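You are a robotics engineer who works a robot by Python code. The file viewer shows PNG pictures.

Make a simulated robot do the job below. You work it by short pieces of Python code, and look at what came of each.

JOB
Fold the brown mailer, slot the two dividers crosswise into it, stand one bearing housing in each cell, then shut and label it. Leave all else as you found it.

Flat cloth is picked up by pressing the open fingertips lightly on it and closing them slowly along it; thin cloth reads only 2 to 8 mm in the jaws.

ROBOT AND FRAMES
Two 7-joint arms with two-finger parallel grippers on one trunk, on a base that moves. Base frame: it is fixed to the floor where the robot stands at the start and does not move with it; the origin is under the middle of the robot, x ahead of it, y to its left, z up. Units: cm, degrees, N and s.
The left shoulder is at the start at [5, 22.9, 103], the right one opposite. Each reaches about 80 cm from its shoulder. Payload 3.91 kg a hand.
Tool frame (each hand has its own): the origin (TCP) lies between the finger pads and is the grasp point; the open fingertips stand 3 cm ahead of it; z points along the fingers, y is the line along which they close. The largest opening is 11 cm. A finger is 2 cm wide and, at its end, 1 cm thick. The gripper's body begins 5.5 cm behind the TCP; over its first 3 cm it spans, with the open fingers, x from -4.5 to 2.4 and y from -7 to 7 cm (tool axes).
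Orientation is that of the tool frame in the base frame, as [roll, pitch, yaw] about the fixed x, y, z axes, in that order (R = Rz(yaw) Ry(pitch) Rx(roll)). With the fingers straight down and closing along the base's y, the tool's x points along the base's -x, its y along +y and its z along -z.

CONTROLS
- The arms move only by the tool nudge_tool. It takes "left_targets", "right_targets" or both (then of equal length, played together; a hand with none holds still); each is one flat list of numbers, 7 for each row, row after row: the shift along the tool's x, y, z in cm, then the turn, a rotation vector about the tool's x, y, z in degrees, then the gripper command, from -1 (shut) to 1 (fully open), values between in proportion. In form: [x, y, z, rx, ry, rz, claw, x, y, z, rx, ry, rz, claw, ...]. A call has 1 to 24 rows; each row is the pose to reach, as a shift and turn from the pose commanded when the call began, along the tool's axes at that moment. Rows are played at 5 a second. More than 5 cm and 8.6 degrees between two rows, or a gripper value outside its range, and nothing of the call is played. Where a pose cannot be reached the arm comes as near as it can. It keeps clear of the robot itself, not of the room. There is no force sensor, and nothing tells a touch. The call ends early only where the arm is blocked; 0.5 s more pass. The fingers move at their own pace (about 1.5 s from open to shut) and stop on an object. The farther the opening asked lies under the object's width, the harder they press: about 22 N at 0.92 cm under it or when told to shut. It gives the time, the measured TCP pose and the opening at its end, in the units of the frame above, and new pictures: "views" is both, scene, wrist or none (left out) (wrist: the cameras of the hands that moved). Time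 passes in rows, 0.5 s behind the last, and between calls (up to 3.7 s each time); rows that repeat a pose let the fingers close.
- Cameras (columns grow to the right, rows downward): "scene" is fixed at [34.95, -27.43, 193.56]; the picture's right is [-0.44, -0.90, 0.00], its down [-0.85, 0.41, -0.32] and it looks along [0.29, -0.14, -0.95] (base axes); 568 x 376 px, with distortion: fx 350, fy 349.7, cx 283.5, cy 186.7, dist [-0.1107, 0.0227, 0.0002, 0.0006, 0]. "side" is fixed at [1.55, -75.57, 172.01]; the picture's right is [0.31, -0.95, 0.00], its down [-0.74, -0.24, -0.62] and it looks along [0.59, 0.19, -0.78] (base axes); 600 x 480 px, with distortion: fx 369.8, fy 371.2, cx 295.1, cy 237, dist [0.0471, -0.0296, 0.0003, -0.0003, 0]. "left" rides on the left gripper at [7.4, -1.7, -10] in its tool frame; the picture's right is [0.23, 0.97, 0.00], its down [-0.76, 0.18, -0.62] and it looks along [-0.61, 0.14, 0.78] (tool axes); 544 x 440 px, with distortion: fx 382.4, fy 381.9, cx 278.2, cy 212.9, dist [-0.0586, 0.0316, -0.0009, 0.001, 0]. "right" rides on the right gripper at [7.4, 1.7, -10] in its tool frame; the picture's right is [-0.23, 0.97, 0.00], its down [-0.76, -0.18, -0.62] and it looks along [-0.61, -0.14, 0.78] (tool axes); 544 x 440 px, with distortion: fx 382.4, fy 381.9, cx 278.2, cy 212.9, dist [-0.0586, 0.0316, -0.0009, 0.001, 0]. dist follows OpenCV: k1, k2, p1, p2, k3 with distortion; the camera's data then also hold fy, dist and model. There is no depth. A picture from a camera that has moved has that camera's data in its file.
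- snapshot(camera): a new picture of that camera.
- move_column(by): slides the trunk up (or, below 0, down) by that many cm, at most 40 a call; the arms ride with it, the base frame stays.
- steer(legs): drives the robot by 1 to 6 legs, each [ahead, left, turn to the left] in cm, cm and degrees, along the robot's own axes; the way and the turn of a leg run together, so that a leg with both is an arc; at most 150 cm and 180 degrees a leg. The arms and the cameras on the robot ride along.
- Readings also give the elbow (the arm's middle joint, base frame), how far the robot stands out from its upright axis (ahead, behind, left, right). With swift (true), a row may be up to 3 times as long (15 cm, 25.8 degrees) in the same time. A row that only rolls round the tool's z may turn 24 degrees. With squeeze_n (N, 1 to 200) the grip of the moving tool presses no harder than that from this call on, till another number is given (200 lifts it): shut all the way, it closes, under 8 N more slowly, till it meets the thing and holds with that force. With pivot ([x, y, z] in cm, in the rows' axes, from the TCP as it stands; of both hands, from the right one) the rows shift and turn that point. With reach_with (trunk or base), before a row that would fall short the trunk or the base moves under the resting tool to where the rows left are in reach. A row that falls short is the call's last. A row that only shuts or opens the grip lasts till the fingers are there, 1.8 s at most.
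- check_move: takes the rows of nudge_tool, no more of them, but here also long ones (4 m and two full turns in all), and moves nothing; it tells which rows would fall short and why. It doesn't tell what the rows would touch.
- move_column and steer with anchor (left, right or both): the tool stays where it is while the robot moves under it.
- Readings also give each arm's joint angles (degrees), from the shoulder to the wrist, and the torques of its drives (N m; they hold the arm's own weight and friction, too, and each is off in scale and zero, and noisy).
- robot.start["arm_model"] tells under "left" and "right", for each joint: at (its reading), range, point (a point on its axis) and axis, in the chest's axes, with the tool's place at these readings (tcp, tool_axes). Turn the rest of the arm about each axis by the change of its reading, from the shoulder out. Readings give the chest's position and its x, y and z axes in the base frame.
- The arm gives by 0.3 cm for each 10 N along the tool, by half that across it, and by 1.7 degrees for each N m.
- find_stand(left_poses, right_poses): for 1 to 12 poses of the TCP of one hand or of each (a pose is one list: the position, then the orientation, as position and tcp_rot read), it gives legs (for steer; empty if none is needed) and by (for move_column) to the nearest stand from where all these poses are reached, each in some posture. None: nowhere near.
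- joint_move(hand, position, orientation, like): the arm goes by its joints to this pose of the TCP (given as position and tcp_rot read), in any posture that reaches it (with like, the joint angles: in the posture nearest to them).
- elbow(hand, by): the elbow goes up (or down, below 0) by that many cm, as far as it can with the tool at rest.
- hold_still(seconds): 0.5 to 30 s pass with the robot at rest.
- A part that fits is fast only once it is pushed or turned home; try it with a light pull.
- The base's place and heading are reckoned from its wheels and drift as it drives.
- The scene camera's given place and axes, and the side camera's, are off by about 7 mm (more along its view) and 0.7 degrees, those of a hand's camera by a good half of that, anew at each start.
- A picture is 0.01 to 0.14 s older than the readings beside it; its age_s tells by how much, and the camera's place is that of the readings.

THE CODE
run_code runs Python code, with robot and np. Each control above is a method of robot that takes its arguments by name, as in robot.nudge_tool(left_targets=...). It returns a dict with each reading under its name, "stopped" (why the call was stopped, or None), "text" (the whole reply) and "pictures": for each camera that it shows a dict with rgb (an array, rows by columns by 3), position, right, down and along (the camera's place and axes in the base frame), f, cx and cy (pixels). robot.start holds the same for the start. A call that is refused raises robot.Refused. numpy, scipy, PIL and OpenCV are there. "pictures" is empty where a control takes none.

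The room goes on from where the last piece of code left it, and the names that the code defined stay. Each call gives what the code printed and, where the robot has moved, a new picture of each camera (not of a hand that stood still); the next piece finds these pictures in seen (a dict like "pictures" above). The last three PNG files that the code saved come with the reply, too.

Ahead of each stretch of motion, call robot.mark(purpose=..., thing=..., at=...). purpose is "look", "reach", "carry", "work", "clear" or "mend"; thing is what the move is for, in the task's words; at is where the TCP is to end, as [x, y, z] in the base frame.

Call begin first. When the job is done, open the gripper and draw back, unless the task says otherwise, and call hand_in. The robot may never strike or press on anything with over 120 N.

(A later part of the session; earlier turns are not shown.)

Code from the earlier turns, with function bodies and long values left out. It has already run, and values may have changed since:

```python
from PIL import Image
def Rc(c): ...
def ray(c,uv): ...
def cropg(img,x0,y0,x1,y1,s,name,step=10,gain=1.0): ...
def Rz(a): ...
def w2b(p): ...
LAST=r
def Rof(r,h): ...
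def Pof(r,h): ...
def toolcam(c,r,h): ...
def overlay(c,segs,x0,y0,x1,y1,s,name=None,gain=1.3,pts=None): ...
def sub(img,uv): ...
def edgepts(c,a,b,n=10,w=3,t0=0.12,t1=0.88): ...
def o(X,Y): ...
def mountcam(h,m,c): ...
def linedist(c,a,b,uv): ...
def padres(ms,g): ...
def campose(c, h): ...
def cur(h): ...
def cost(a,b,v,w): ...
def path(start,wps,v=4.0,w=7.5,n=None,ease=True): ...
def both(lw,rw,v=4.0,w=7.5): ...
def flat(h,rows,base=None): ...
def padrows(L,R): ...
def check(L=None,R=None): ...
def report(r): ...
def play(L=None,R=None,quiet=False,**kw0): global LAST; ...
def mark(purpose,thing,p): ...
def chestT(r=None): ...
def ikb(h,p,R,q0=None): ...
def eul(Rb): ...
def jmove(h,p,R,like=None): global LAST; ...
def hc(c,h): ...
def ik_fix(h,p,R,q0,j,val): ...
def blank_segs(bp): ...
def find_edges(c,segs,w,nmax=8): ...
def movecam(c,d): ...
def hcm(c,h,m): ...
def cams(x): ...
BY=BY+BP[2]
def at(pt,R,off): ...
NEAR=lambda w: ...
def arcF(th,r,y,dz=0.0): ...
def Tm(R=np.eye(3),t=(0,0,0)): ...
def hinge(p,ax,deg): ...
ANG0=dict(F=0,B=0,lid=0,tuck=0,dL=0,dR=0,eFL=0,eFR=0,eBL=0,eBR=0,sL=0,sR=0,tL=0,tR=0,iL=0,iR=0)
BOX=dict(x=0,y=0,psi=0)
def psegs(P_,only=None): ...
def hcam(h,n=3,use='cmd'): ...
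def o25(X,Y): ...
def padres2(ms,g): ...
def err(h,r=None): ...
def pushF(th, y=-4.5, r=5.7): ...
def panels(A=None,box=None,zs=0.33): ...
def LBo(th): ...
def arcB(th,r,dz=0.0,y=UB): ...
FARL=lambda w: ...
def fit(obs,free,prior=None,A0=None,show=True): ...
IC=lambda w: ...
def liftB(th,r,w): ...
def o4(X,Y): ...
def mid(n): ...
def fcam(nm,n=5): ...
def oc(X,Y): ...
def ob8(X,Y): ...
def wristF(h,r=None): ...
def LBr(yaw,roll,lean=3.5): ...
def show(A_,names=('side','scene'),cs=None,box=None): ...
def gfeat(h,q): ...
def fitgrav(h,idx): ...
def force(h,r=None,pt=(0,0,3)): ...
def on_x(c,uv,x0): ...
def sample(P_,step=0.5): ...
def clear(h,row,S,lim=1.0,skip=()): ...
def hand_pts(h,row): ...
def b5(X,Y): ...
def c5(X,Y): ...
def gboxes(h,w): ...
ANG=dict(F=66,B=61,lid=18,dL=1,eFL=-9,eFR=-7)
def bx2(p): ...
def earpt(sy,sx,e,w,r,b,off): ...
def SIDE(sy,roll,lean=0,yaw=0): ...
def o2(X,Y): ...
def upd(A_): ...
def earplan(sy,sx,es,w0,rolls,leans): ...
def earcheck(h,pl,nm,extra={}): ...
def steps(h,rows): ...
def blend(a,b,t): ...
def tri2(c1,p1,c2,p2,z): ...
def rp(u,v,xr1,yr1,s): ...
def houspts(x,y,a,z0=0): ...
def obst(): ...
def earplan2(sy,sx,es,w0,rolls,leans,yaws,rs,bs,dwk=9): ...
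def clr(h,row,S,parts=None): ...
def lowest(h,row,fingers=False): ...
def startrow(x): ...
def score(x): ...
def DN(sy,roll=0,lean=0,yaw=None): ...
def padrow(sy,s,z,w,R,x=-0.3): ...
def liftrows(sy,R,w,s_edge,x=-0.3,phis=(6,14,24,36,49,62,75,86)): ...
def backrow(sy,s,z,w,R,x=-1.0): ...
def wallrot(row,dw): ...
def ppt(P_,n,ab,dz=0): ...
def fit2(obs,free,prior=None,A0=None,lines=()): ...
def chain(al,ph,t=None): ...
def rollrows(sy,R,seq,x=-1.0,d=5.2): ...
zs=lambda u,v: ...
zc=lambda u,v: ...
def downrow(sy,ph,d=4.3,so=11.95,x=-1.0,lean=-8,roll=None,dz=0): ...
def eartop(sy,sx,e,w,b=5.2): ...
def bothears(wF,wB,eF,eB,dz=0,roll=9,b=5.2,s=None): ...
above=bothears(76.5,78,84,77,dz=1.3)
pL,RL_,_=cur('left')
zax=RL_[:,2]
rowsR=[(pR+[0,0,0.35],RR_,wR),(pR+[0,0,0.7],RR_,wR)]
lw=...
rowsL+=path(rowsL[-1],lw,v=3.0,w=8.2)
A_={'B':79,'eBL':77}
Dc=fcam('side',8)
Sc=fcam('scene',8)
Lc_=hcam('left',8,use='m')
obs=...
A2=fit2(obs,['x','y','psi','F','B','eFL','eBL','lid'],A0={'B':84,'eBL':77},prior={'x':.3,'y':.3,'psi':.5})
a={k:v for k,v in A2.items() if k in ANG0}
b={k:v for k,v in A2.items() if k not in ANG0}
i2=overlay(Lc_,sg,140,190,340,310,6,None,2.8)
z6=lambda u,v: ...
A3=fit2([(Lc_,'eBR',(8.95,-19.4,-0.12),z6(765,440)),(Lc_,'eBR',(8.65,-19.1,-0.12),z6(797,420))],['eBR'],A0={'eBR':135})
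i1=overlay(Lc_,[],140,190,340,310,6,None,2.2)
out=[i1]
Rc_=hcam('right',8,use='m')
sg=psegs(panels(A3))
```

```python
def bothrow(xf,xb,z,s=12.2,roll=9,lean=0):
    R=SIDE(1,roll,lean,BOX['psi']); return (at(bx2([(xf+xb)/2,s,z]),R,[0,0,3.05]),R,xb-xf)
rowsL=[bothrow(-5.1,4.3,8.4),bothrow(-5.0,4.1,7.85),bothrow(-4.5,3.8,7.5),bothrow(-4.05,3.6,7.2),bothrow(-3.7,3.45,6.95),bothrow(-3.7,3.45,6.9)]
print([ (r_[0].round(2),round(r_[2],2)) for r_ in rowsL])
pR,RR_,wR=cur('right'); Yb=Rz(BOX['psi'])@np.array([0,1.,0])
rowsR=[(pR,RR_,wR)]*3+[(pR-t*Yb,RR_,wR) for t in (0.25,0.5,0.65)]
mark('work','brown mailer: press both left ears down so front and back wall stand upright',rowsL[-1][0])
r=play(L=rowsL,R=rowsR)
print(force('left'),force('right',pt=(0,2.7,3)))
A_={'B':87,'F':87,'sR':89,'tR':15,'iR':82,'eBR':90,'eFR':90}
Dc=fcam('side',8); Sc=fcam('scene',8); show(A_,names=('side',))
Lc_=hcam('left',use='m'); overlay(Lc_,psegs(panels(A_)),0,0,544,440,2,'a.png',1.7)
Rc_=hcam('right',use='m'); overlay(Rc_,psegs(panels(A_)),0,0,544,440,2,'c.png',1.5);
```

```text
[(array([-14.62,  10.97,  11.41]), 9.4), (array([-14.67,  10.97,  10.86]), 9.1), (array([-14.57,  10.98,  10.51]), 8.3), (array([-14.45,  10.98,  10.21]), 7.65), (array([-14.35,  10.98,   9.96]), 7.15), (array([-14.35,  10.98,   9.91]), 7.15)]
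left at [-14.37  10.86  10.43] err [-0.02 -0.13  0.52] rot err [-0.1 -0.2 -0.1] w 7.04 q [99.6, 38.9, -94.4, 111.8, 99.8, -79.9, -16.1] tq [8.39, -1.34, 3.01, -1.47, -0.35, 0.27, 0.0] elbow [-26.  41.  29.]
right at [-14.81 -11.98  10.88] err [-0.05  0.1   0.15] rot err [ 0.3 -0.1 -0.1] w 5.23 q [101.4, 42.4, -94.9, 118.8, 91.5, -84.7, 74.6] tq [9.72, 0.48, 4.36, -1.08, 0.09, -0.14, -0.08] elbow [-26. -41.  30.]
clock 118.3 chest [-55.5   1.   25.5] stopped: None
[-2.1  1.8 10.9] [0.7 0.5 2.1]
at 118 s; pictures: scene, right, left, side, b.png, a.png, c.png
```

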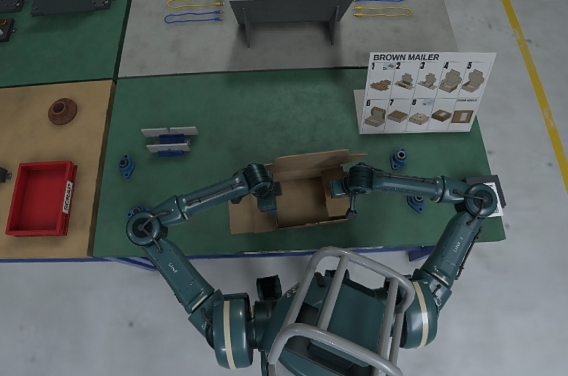

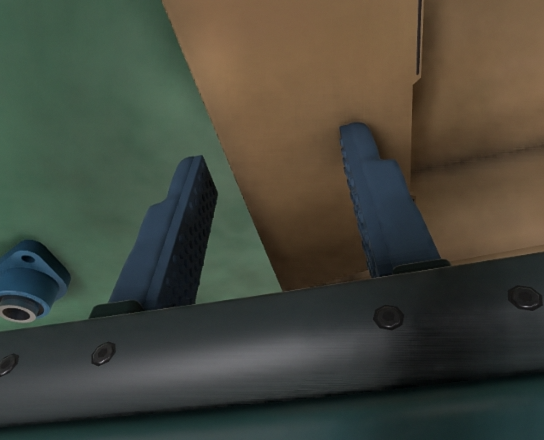

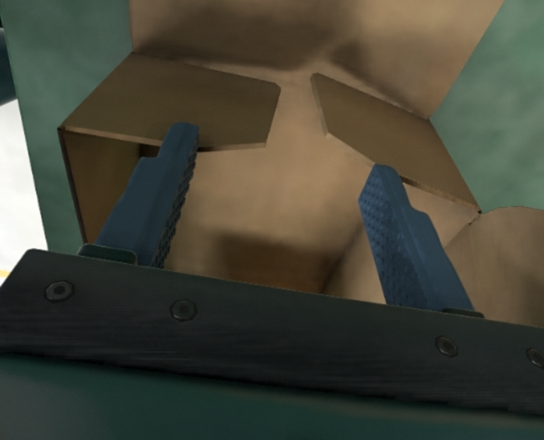

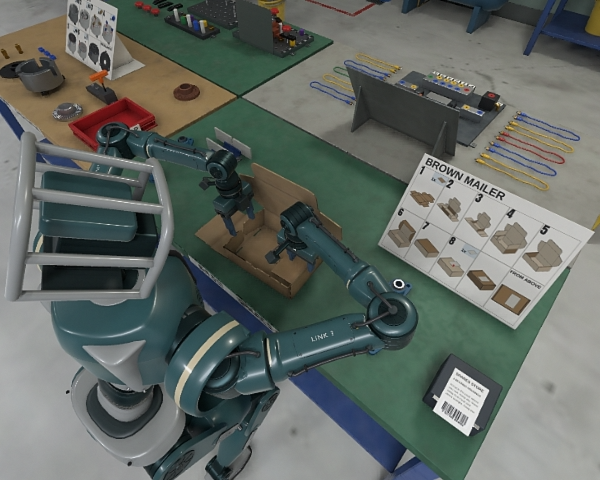

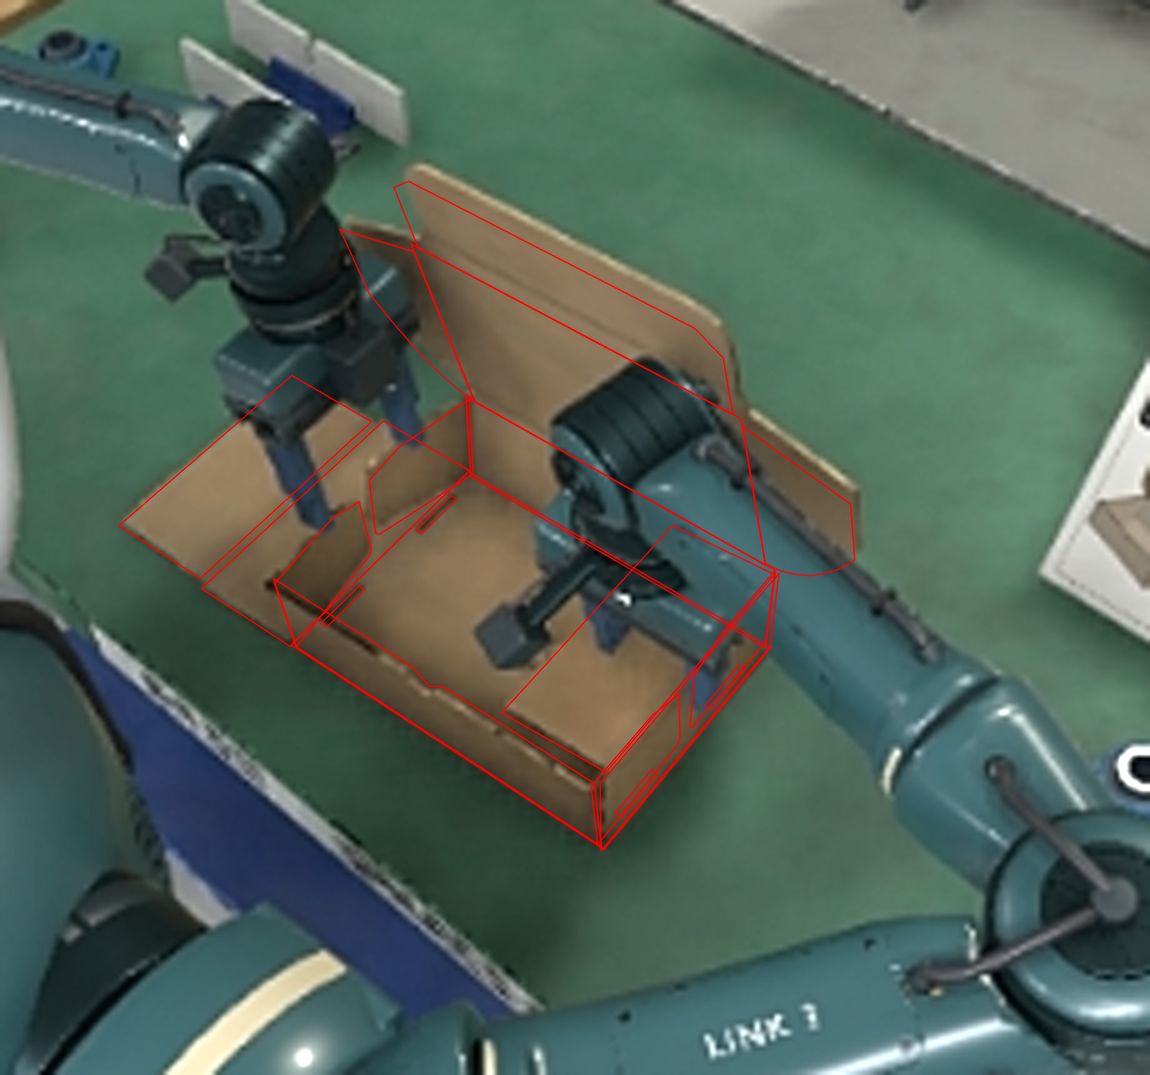

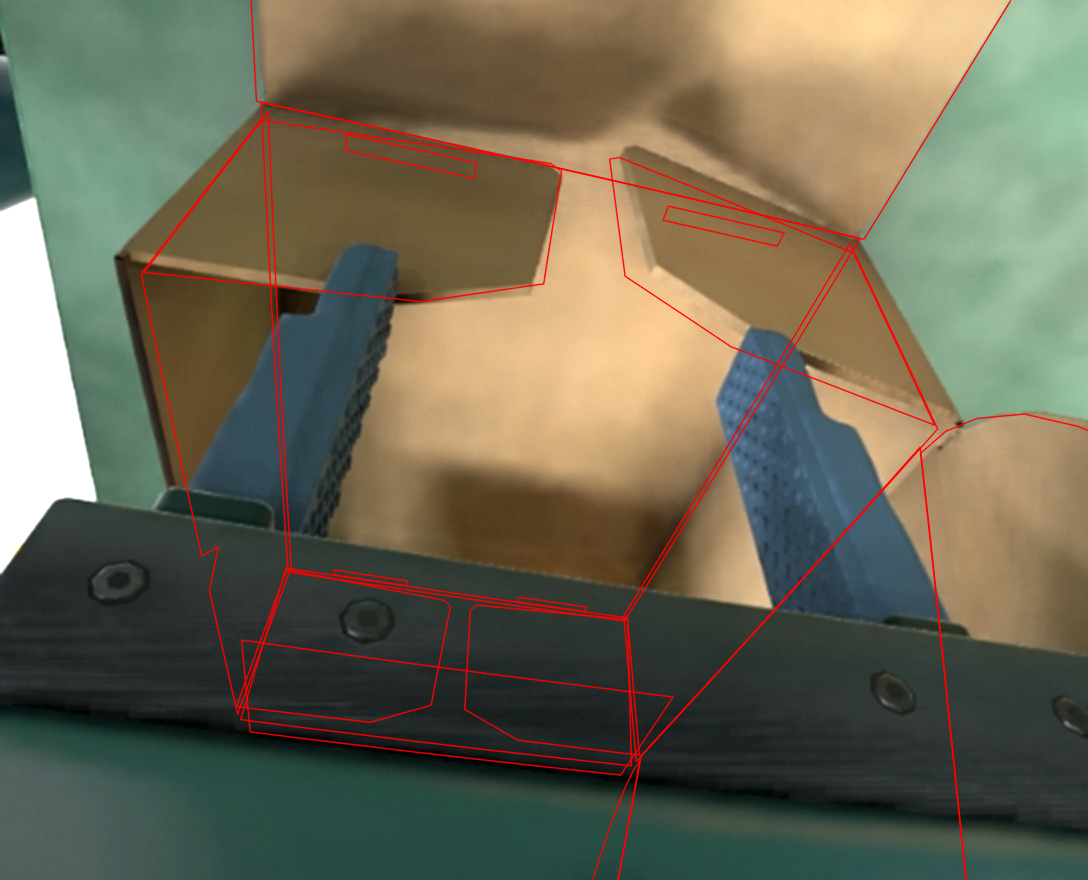

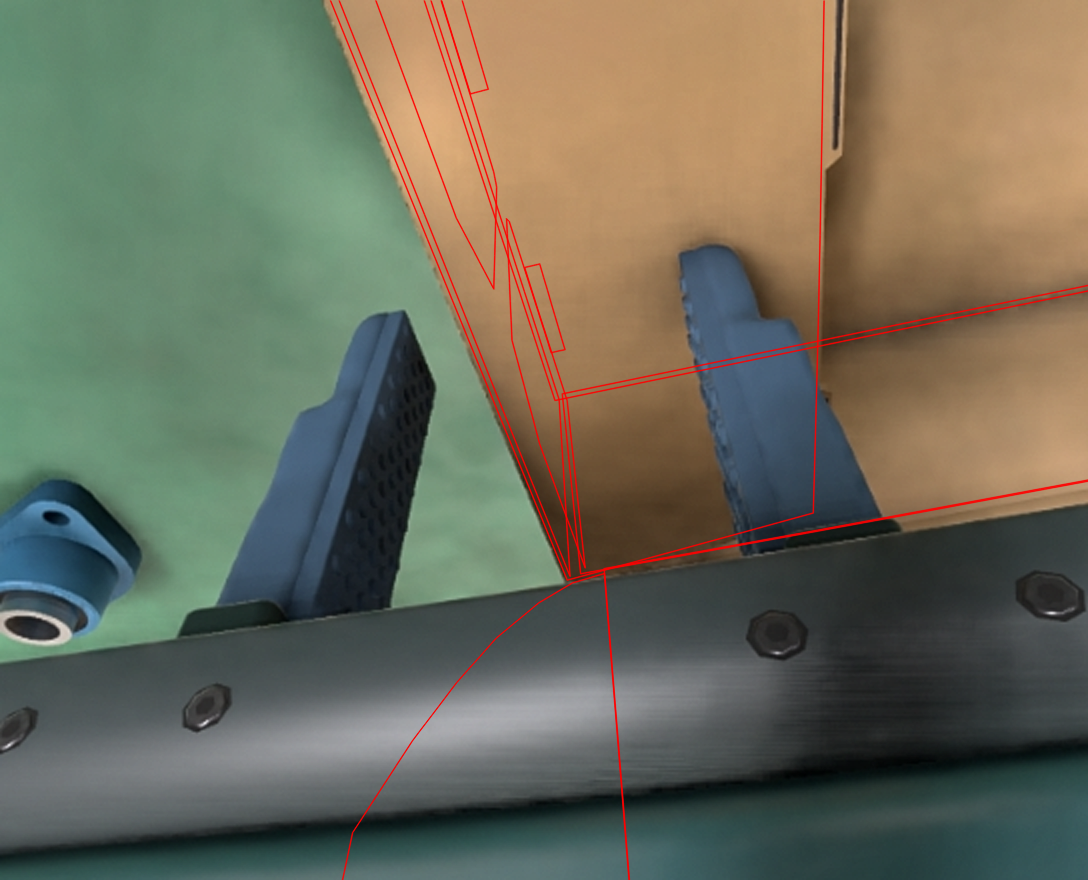

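```python
ANG.update(sR=89,tR=15,iR=82,eBR=90,eFR=90)
obs=[(Lc_,'eBL',(13.85,19.4,-0.25),o2(654,264)),(Lc_,'eBL',(8.95,19.4,-0.25),o2(628,146)),(Lc_,'eFL',(-13.85,19.4,-0.25),o2(531,284)),(Lc_,'eFL',(-8.95,19.4,-0.25),o2(561,172)),
     (Lc_,'F',(-15.65,11.45,-0.25),o2(116,256)),(Lc_,'B',(15.65,11.45,-0.1),o2(960,424)),(Lc_,'sL',(8.52,11.75),o2(860,238)),
     (Dc,'dR',(28.9,-17),b5(859,488)),(Dc,'tuck',(38.4,8.8),b5(418,165))]
A2=fit2(obs,['x','y','psi','F','B','eFL','eBL','lid'],A0={'B':84,'F':85,'eBL':77},prior={'x':.15,'y':.15,'psi':.3})
upd(A2); P_=panels()
row=(w2b(Pof(LAST,'left')),Rz(BY).T@Rof(LAST,'left'),LAST['left_width'])
for n,ab in (('eBL',(15.1,16.3)),('eFL',(-15.1,16.3)),('eBL',(15.05,17)),('eFL',(-15.05,17))): print(n,((ppt(P_,n,ab,-0.12)-row[0])@row[1]).round(2))
print(clear('left',row,sample(P_),1.5))
overlay(Lc_,[],300,100,500,240,6,'a.png',1.7);
```

```text
{'x': -13.84, 'y': -1.49, 'psi': 1.78, 'F': 84.89, 'B': 83.98, 'eFL': 86.34, 'eBL': 77.78, 'lid': 16.8} res [0.8 2.4 1.6 0.1 2.5 1.6 3.6 1.  0.8] []
eBL [0.59 4.52 3.03]
eFL [-0.1  -4.05  3.17]
eBL [0.73 3.83 2.98]
eFL [-0.06 -3.34  3.15]
rail/lid:0.4 housing/lid:0.6 housing/tuck:1.3 wrist/tuck:1.3 f-/eFL:0.1 f+/eBL:-0.1 rail/dL:-0.0 housing/dL:0.1
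at 118 s; pictures: a.png
```

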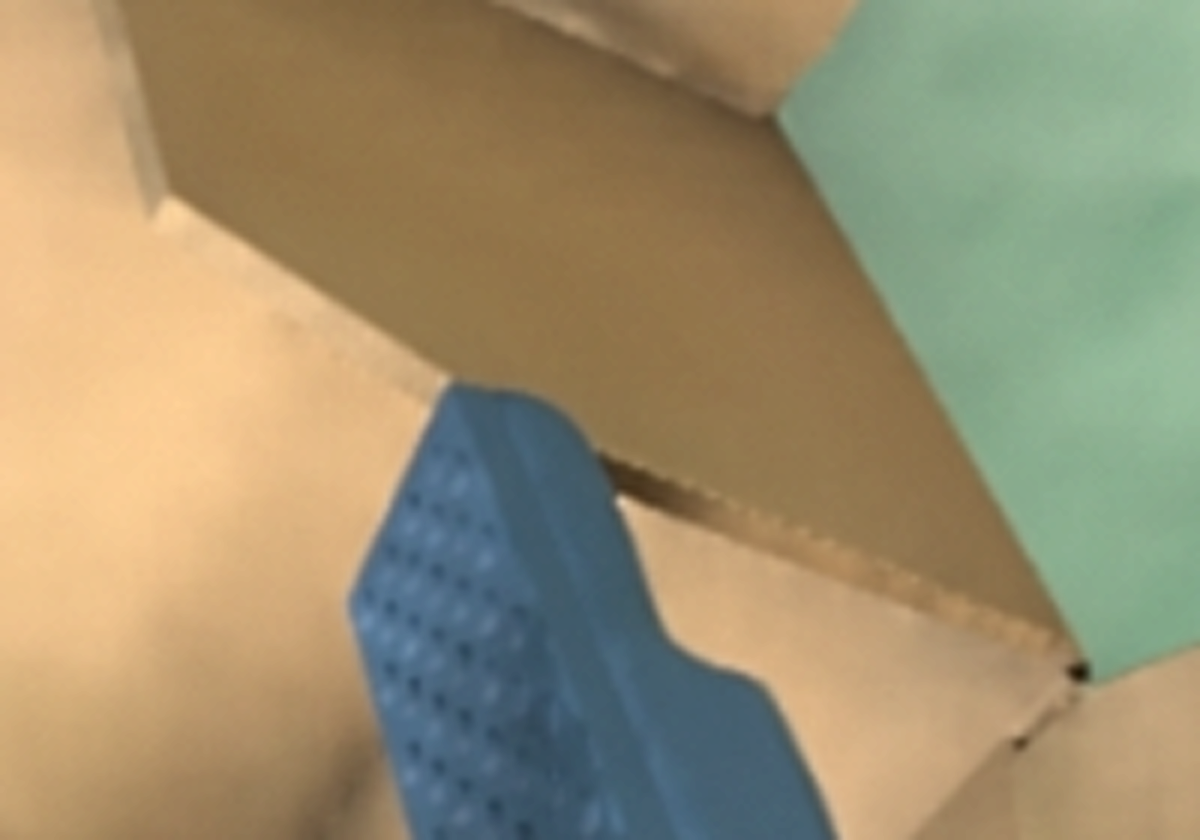

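```python
BOX.update(x=-13.78,y=-1.65,psi=1.95)
def downrow(sy,ph,d,so,x=-0.9,lean=-8,dz=0,al=89):
    t=np.interp(ph,[185,270],[15,50]); B,C,u,_=chain(al,ph,t); Pp=C+d*u+0.125*np.array([u[1],-u[0]])
    R=DN(sy,np.interp(ph,[185,230],[2,0]),lean); w=so-Pp[0]
    return (at(bx2([x,sy*Pp[0],Pp[1]+0.1+dz]),R,[0,-sy*w/2,3.05]),R,w)
print(cur('right')[0],cur('right')[2])
plan=[(194,4.25,12.45),(204,4.2,12.25),(215,4.15,12.15),(226,4.1,12.12),(237,4.05,12.1),(247,4.0,12.05)]
rows=[downrow(-1,*p_) for p_ in plan]
for row in rows: print(row[0].round(2),round(row[2],2))
mark('work','brown mailer: fold the right inner wall down',rows[-1][0])
r=play(R=rows)
print(force('left'),force('right',pt=(0,1,3)))
A_={'tR':40,'iR':118}
Dc=fcam('side',8); Sc=fcam('scene',8); show(A_)
Rc_=hcam('right',use='m'); overlay(Rc_,psegs(panels(A_)),0,0,544,440,2,'a.png',1.6);
```

```text
[-14.75637939 -12.08523429  10.73344771] 5.169283125822054
[-14.75 -11.77  10.26] 4.91
[-14.75 -11.76   9.59] 4.48
[-14.75 -11.87   8.91] 4.01
[-14.75 -12.07   8.32] 3.49
[-14.74 -12.35   7.83] 2.88
[-14.73 -12.62   7.5 ] 2.23
left at [-14.37  10.86  10.41] err [-0.02 -0.13  0.5 ] rot err [-0.1 -0.2 -0. ] w 7.01 q [99.6, 38.8, -94.4, 111.8, 99.8, -80.0, -16.0] tq [9.05, -0.91, 3.34, -1.02, -0.2, 0.19, -0.05] elbow [-26.  42.  29.]
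right at [-14.76 -12.4    7.96] err [-0.03  0.22  0.46] rot err [ 0.5  0.  -0. ] w 2.33 q [99.4, 42.4, -98.3, 119.2, 87.6, -82.3, 75.1] tq [7.59, 0.71, 1.91, -0.87, -0.31, -0.68, -0.01] elbow [-26. -42.  29.]
clock 120.4 chest [-55.6   0.9  25.3] stopped: None
[-1.3  1.4  9.3] [-1.5  2.8  9.7]
at 121 s; pictures: scene, right, side, b.png, c.png, a.png
```

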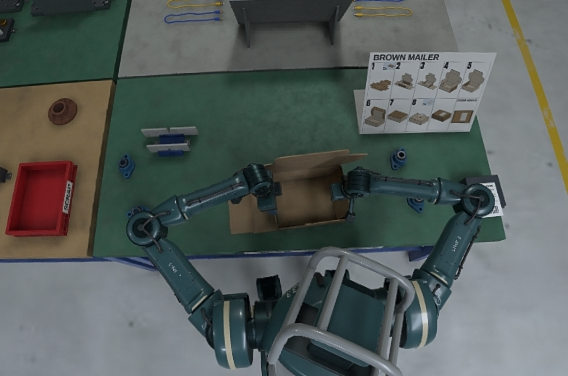

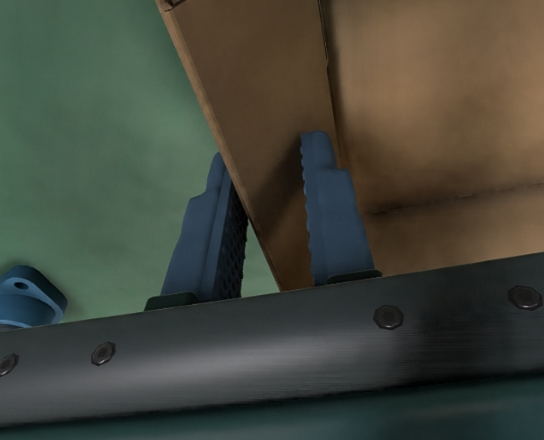

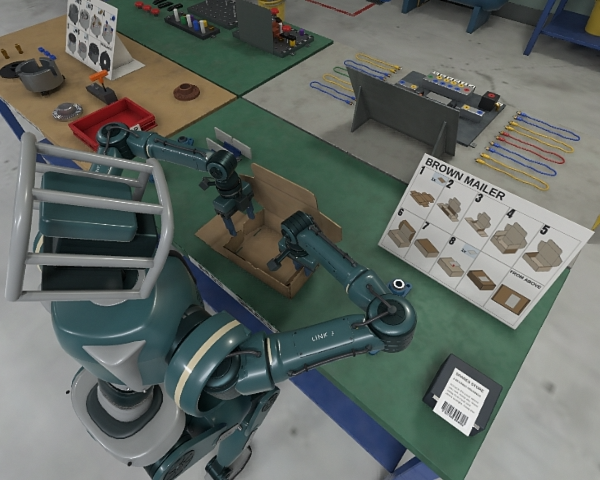

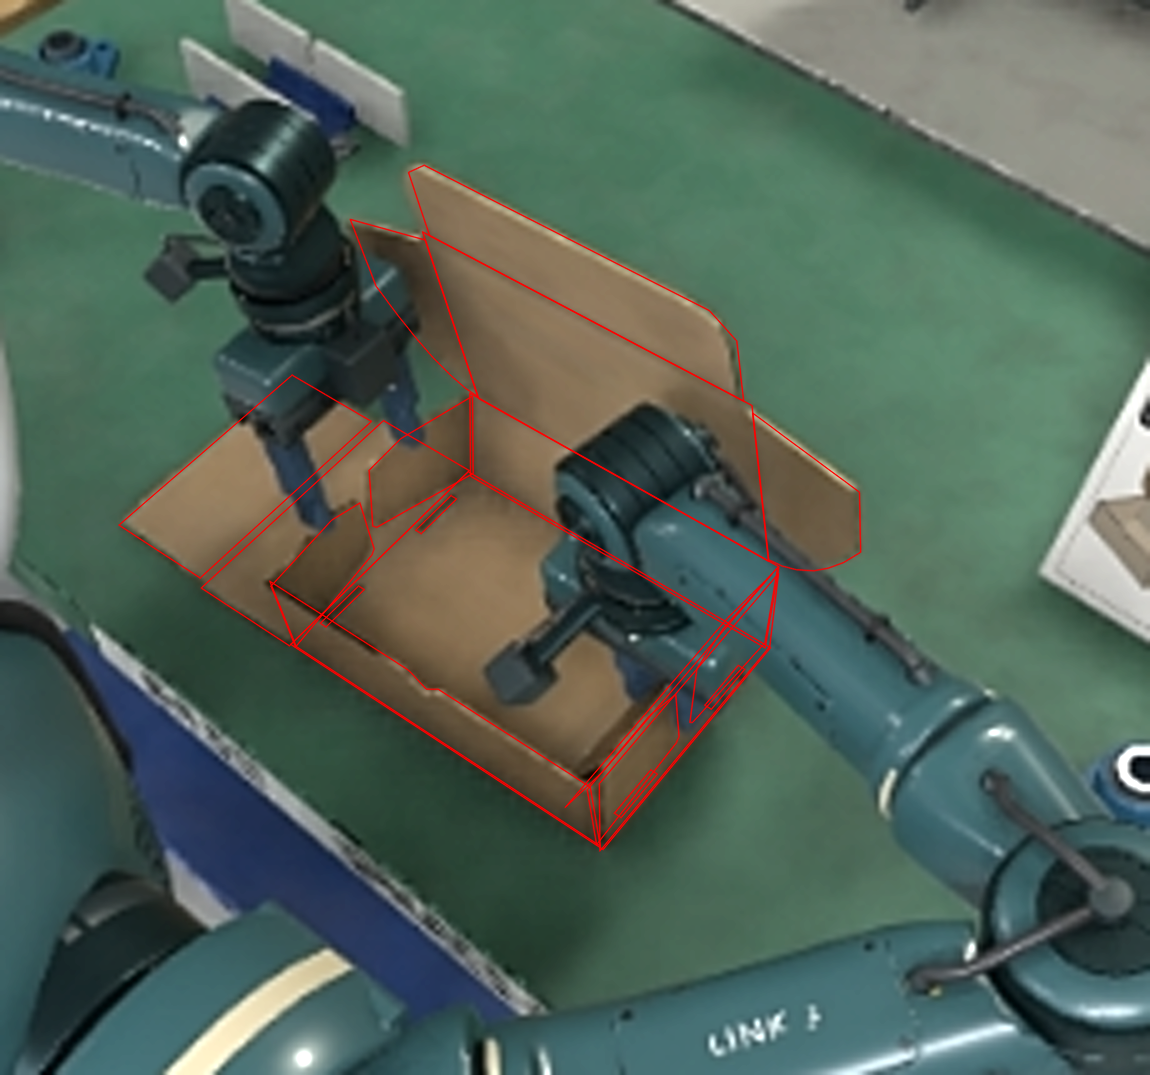

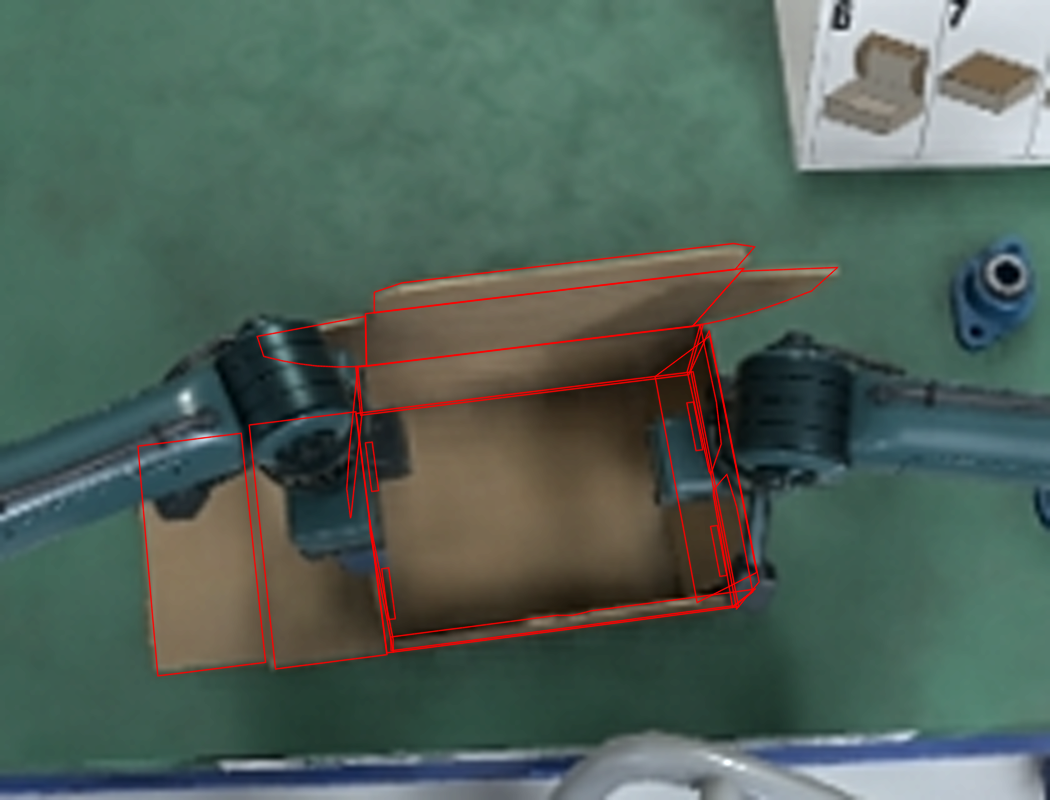

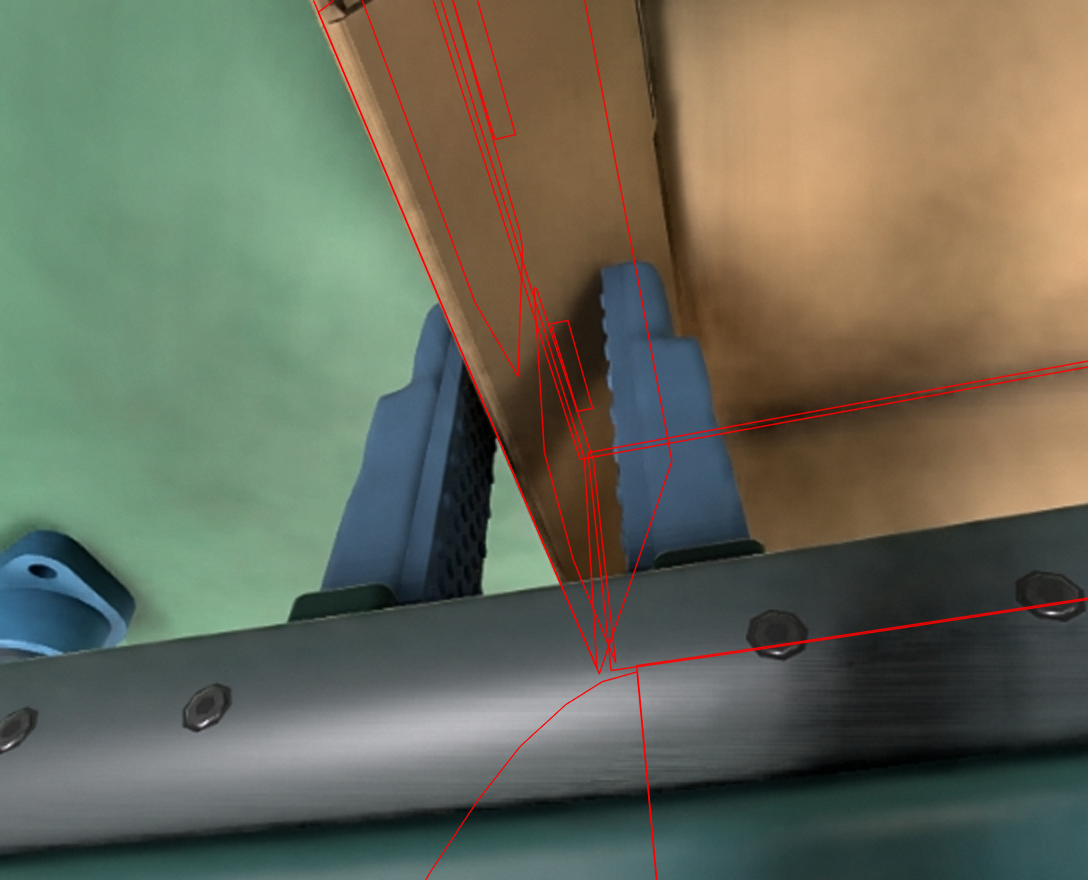

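```python
Rv=DN(-1,0,-8)
def clamprow(sy,sc,ztip,w,x=-0.9,R=None): 
    R=Rv if R is None else R
    return (at(bx2([x,sy*sc,ztip]),R,[0,0,3.05]),R,w)
rows=[clamprow(-1,11.15,4.4,1.75),clamprow(-1,11.35,4.3,1.3),clamprow(-1,11.5,4.25,0.9),clamprow(-1,11.5,4.25,0),clamprow(-1,11.5,4.25,0)]
for row in rows: print(row[0].round(2),round(row[2],2))
mark('work','brown mailer: press the right inner wall out against the ears',rows[-1][0])
r=play(R=rows)
print(force('left'),force('right',pt=(0,0,1)))
A_={'sR':90,'tR':90,'iR':90}
Dc=fcam('side',8); Sc=fcam('scene',8)
Image.fromarray(np.hstack([overlay(Dc,[],250,230,330,310,11,None,1.9),overlay(Sc,[],295,155,375,235,11,None,2.0)])).save('b.png')
Rc_=hcam('right',8,use='m'); 
Image.fromarray(np.hstack([overlay(Rc_,[],140,0,380,300,3,None,2.0),overlay(Rc_,psegs(panels(A_)),140,0,380,300,3,None,2.0)])).save('a.png')
```

```text
[-14.72 -12.84   7.42] 1.75
[-14.72 -13.04   7.32] 1.3
[-14.71 -13.19   7.27] 0.9
[-14.71 -13.19   7.27] 0
[-14.71 -13.19   7.27] 0
left at [-14.33  10.83  10.33] err [ 0.01 -0.16  0.42] rot err [ 0.  -0.3 -0.2] w 7.07 q [99.6, 38.8, -94.4, 111.8, 99.7, -79.9, -16.1] tq [9.11, -0.48, 3.7, -1.09, -0.14, 0.13, 0.04] elbow [-26.  42.  29.]
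right at [-14.82 -12.83   7.66] err [-0.11  0.36  0.39] rot err [ 0.5 -0.6 -0.2] w 1.72 q [99.3, 43.3, -98.6, 119.9, 86.6, -82.1, 75.3] tq [8.01, 1.4, 1.72, -0.46, 0.06, -1.05, -0.05] elbow [-27. -42.  29.]
clock 121.9 chest [-55.6   0.9  25.3] stopped: None
[-0.9  0.9  8. ] [0.9 5.1 8.3]
at 125 s; pictures: scene, right, side, b.png, a.png
```

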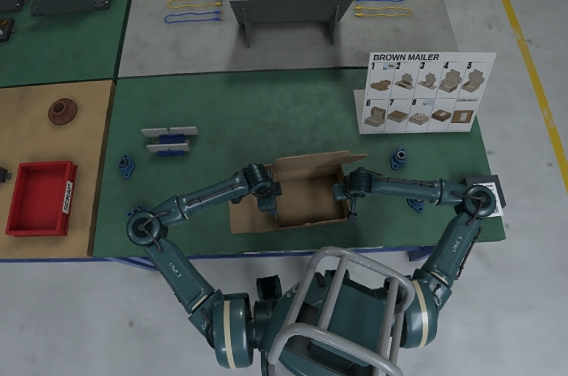

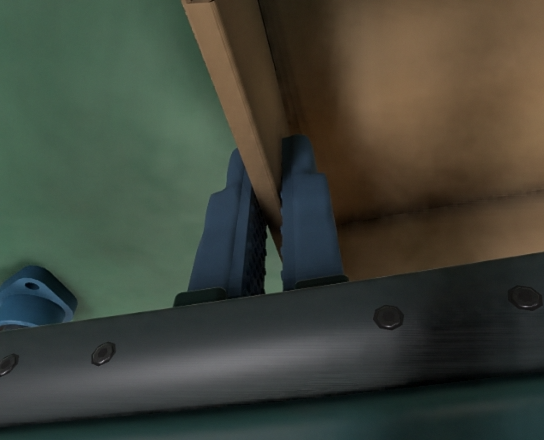

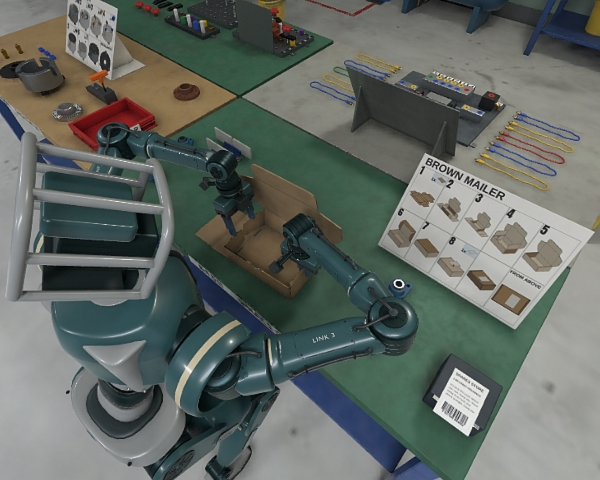

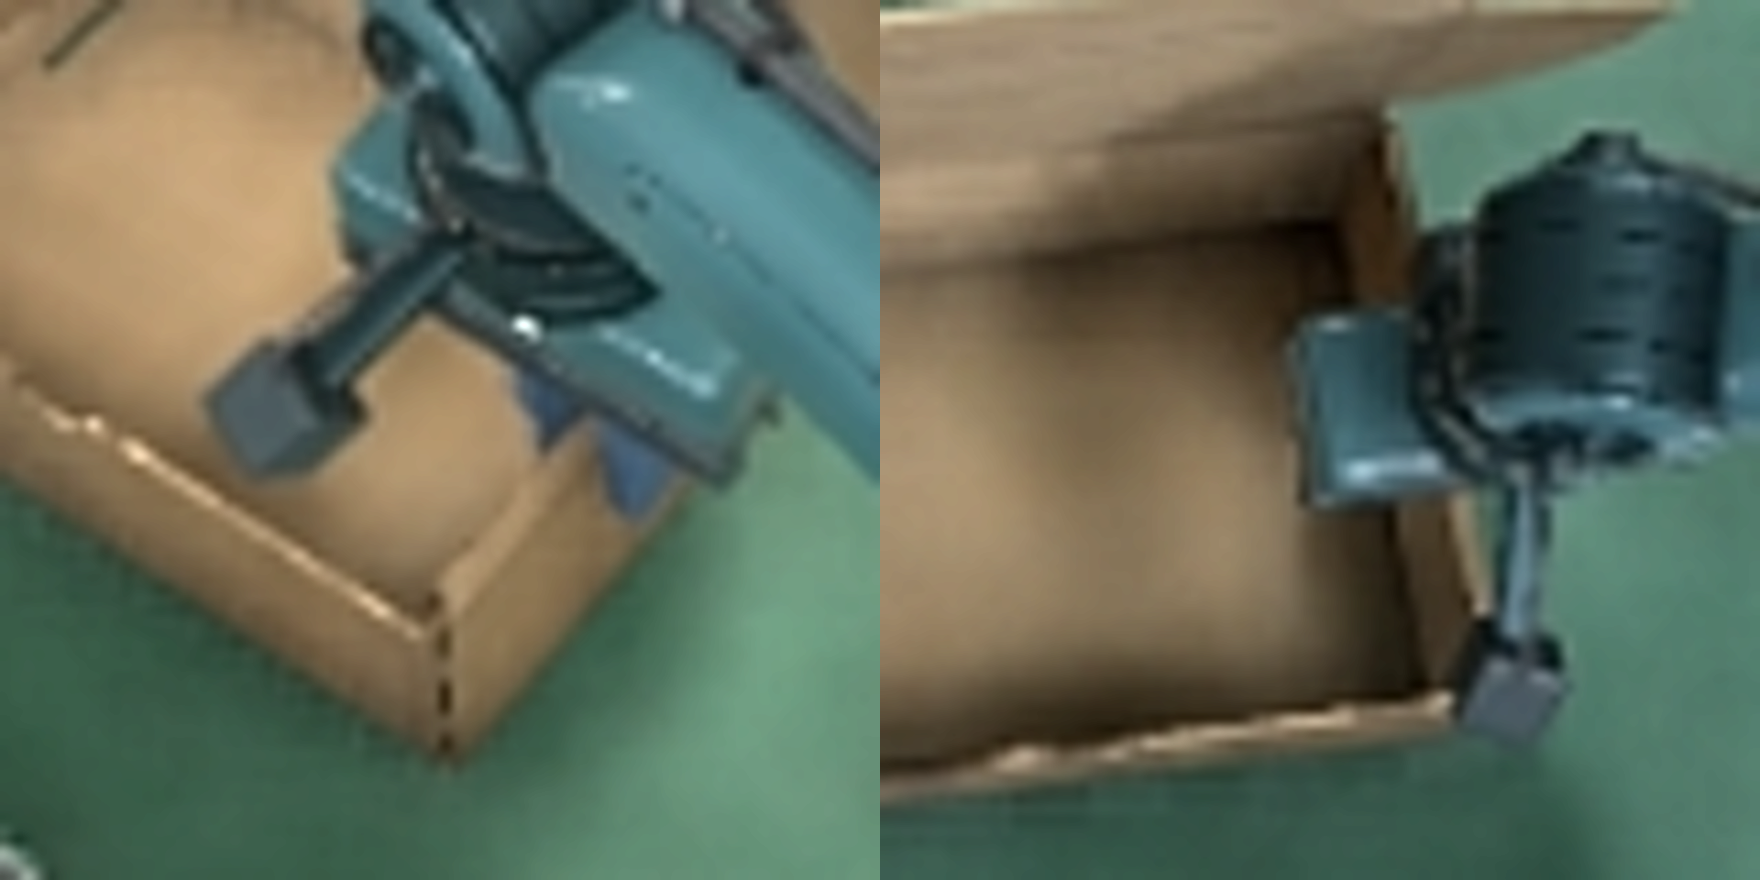

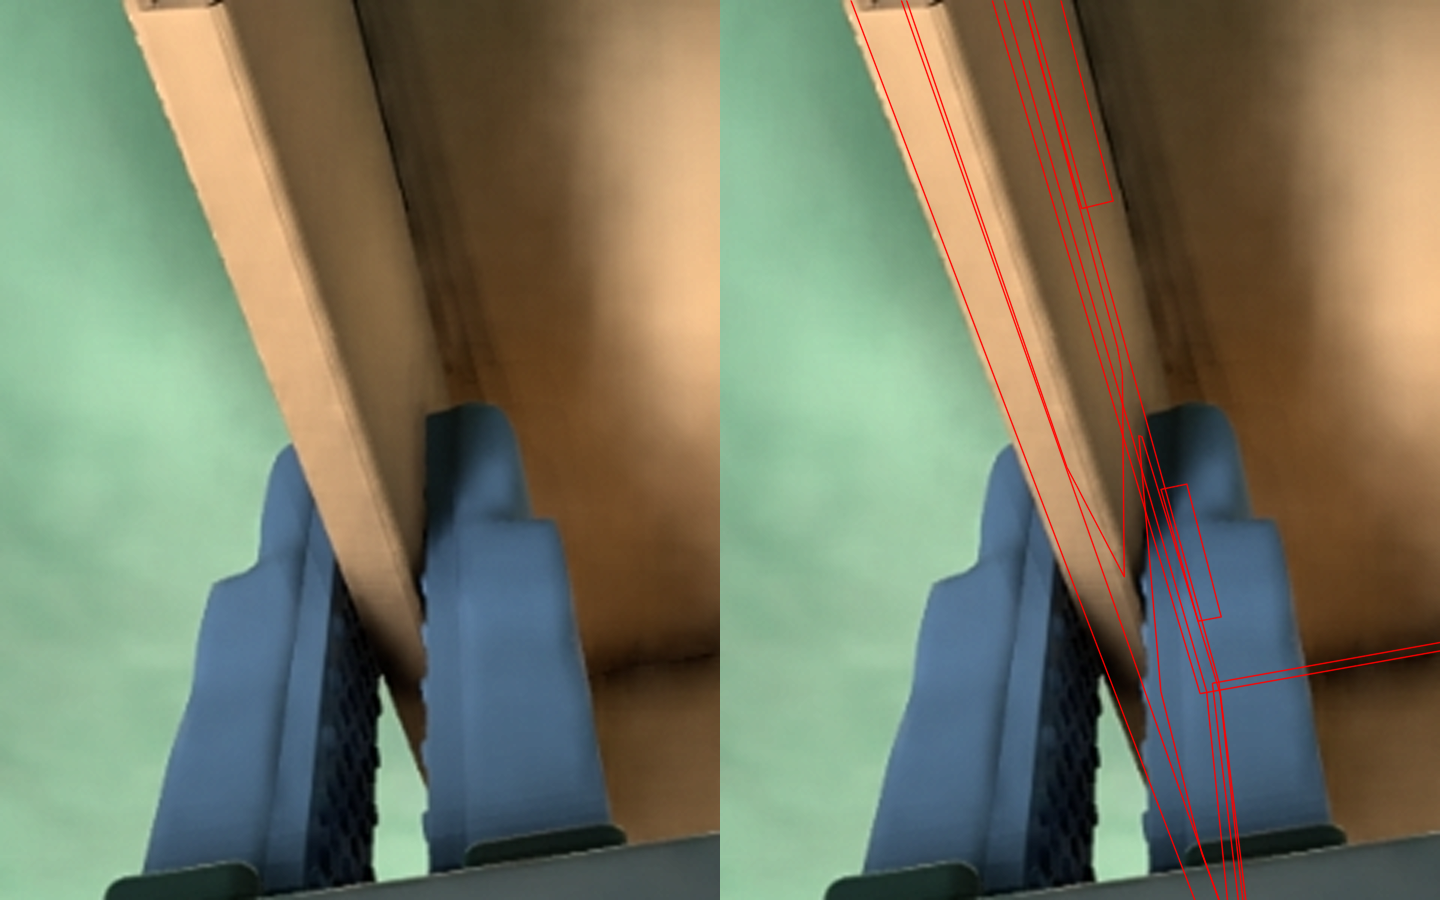

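```python
s_=robot.snapshot(camera='right'); print([k for k in s_.keys()]); print(s_['text'][:600])
z3=lambda u,v:(140+(u+.5)/3-.5,(v+.5)/3-.5)
Rc_=hcam('right',10,use='m')
cropg(Rc_['rgb'],165,0,325,150,7,'a.png',10,2.2)
pc=w2b(Rc_['position']); print('cam',pc, Rz(BOX['psi']).T@(pc-[BOX['x'],BOX['y'],0]))
def tob(p): return Rz(BOX['psi']).T@(np.array(p)-[BOX['x'],BOX['y'],0])
def hitz(c,uv,z): 
    d=Rz(BY).T@ray(c,uv)[0]; p=w2b(c['position']); return tob(p+d*(z-p[2])/d[2])
for nm,uv,z in (('bottom',z3(355,0),0.4),('bottom',z3(410,210),0.4),('bottom',z3(440,365),0.5),('out',z3(130,10),7.6),('out',z3(300,455),7.6),('in',z3(225,10),7.6),('in',z3(400,540),7.6)): print(nm,hitz(Rc_,uv,z).round(2))
```

```text
['stopped', 'text', 'taken', 'pictures']
taken
cam [-23.65183762 -11.35338228  16.2444037 ] [-10.19630125  -9.36185059  16.2444037 ]
bottom [ -5.47 -10.71   0.4 ]
bottom [ -2.54 -10.68   0.4 ]
bottom [  0.08 -10.81   0.5 ]
out [ -7.94 -11.64   7.6 ]
out [ -3.92 -11.64   7.6 ]
in [ -7.78 -11.     7.6 ]
in [ -2.64 -10.99   7.6 ]
at 125 s; pictures: a.png
```

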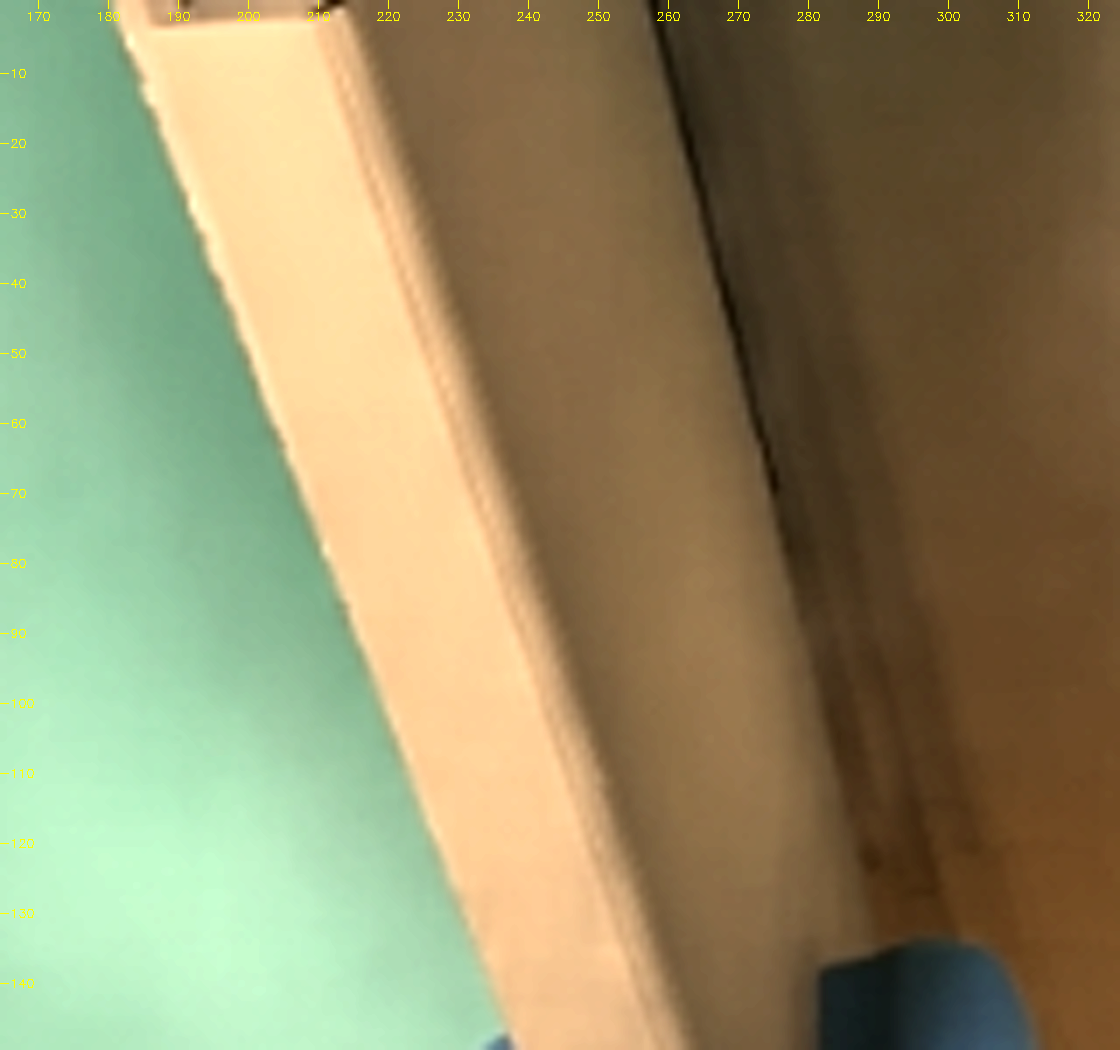

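```python
r=robot.hold_still(seconds=0.5); LAST=r; report(r); print(force('left'),force('right',pt=(0,0,1)))
Rc_=hcam('right',10,use='m')
for nm,uv,z in (('bottom',z3(355,0),0.4),('bottom',z3(410,210),0.4),('bottom',z3(440,365),0.5),('out',z3(130,10),7.6),('out',z3(300,455),7.6),('in',z3(225,10),7.6),('in',z3(400,540),7.6)): print(nm,hitz(Rc_,uv,z).round(2))
cropg(Rc_['rgb'],165,0,365,250,4,'a.png',20,2.4)
print(r['text'])
```

```text
left at [-14.35  10.81  10.31] err [-0.   -0.17  0.4 ] rot err [ 0.1 -0.3 -0.1] w 7.08 q [99.6, 38.8, -94.4, 111.8, 99.7, -79.9, -16.0] tq [9.22, -0.69, 3.84, -1.19, -0.21, 0.23, -0.04] elbow [-26.  42.  29.]
right at [-14.75 -13.12   7.39] err [-0.04  0.07  0.12] rot err [-0.2 -0.2 -0.1] w 0.83 q [99.1, 43.3, -98.9, 119.7, 86.6, -82.6, 74.9] tq [10.04, -1.73, 4.54, -0.04, 0.23, 0.61, 0.01] elbow [-26. -42.  29.]
clock 125.1 chest [-55.5   1.   25.6] stopped: None
[-1.4  1.3  7.9] [ 0.5 -3.2  3.6]
bottom [ -5.5 -10.9   0.4]
bottom [ -2.6  -10.87   0.4 ]
bottom [-1.0e-02 -1.1e+01  5.0e-01]
out [ -7.94 -11.76   7.6 ]
out [ -3.98 -11.76   7.6 ]
in [ -7.78 -11.13   7.6 ]
in [ -2.73 -11.12   7.6 ]
clock: 125.1
left_position: [64.09, -37.42, 90.31]
left_tcp_rot: [179.7, 8.9, 71.6]
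left_width: 7.08
left_joint angles: [99.6, 38.8, -94.4, 111.8, 99.7, -79.9, -16.0]
left_joint torques: [9.22, -0.69, 3.84, -1.19, -0.21, 0.23, -0.04]
left_elbow: [64.36, -4.47, 109.15]
right_position: [55.42, -59.73, 87.39]
right_tcp_rot: [-179.8, 8.2, 161.6]
right_width: 0.83
right_joint angles: [99.1, 43.3, -98.9, 119.7, 86.6, -82.6, 74.9]
right_joint torques: [10.04, -1.73, 4.54, -0.04, 0.23, 0.61, 0.01]
right_elbow: [34.49, -82.52, 108.94]
trunk travel left (down, up): [-27.3, 23.0]
robot x, y, heading: [21.91, -32.59, -20.0]
stands out: [46.7, 29.5, 46.8, 49.0]
chest position: [22.08, -32.36, 105.57]
chest axes: [[0.9395, -0.3424, 0.0009], [0.3424, 0.9395, 0.0002], [-0.001, 0.0001, 1.0]]
at 125 s; pictures: scene, side, a.png
```

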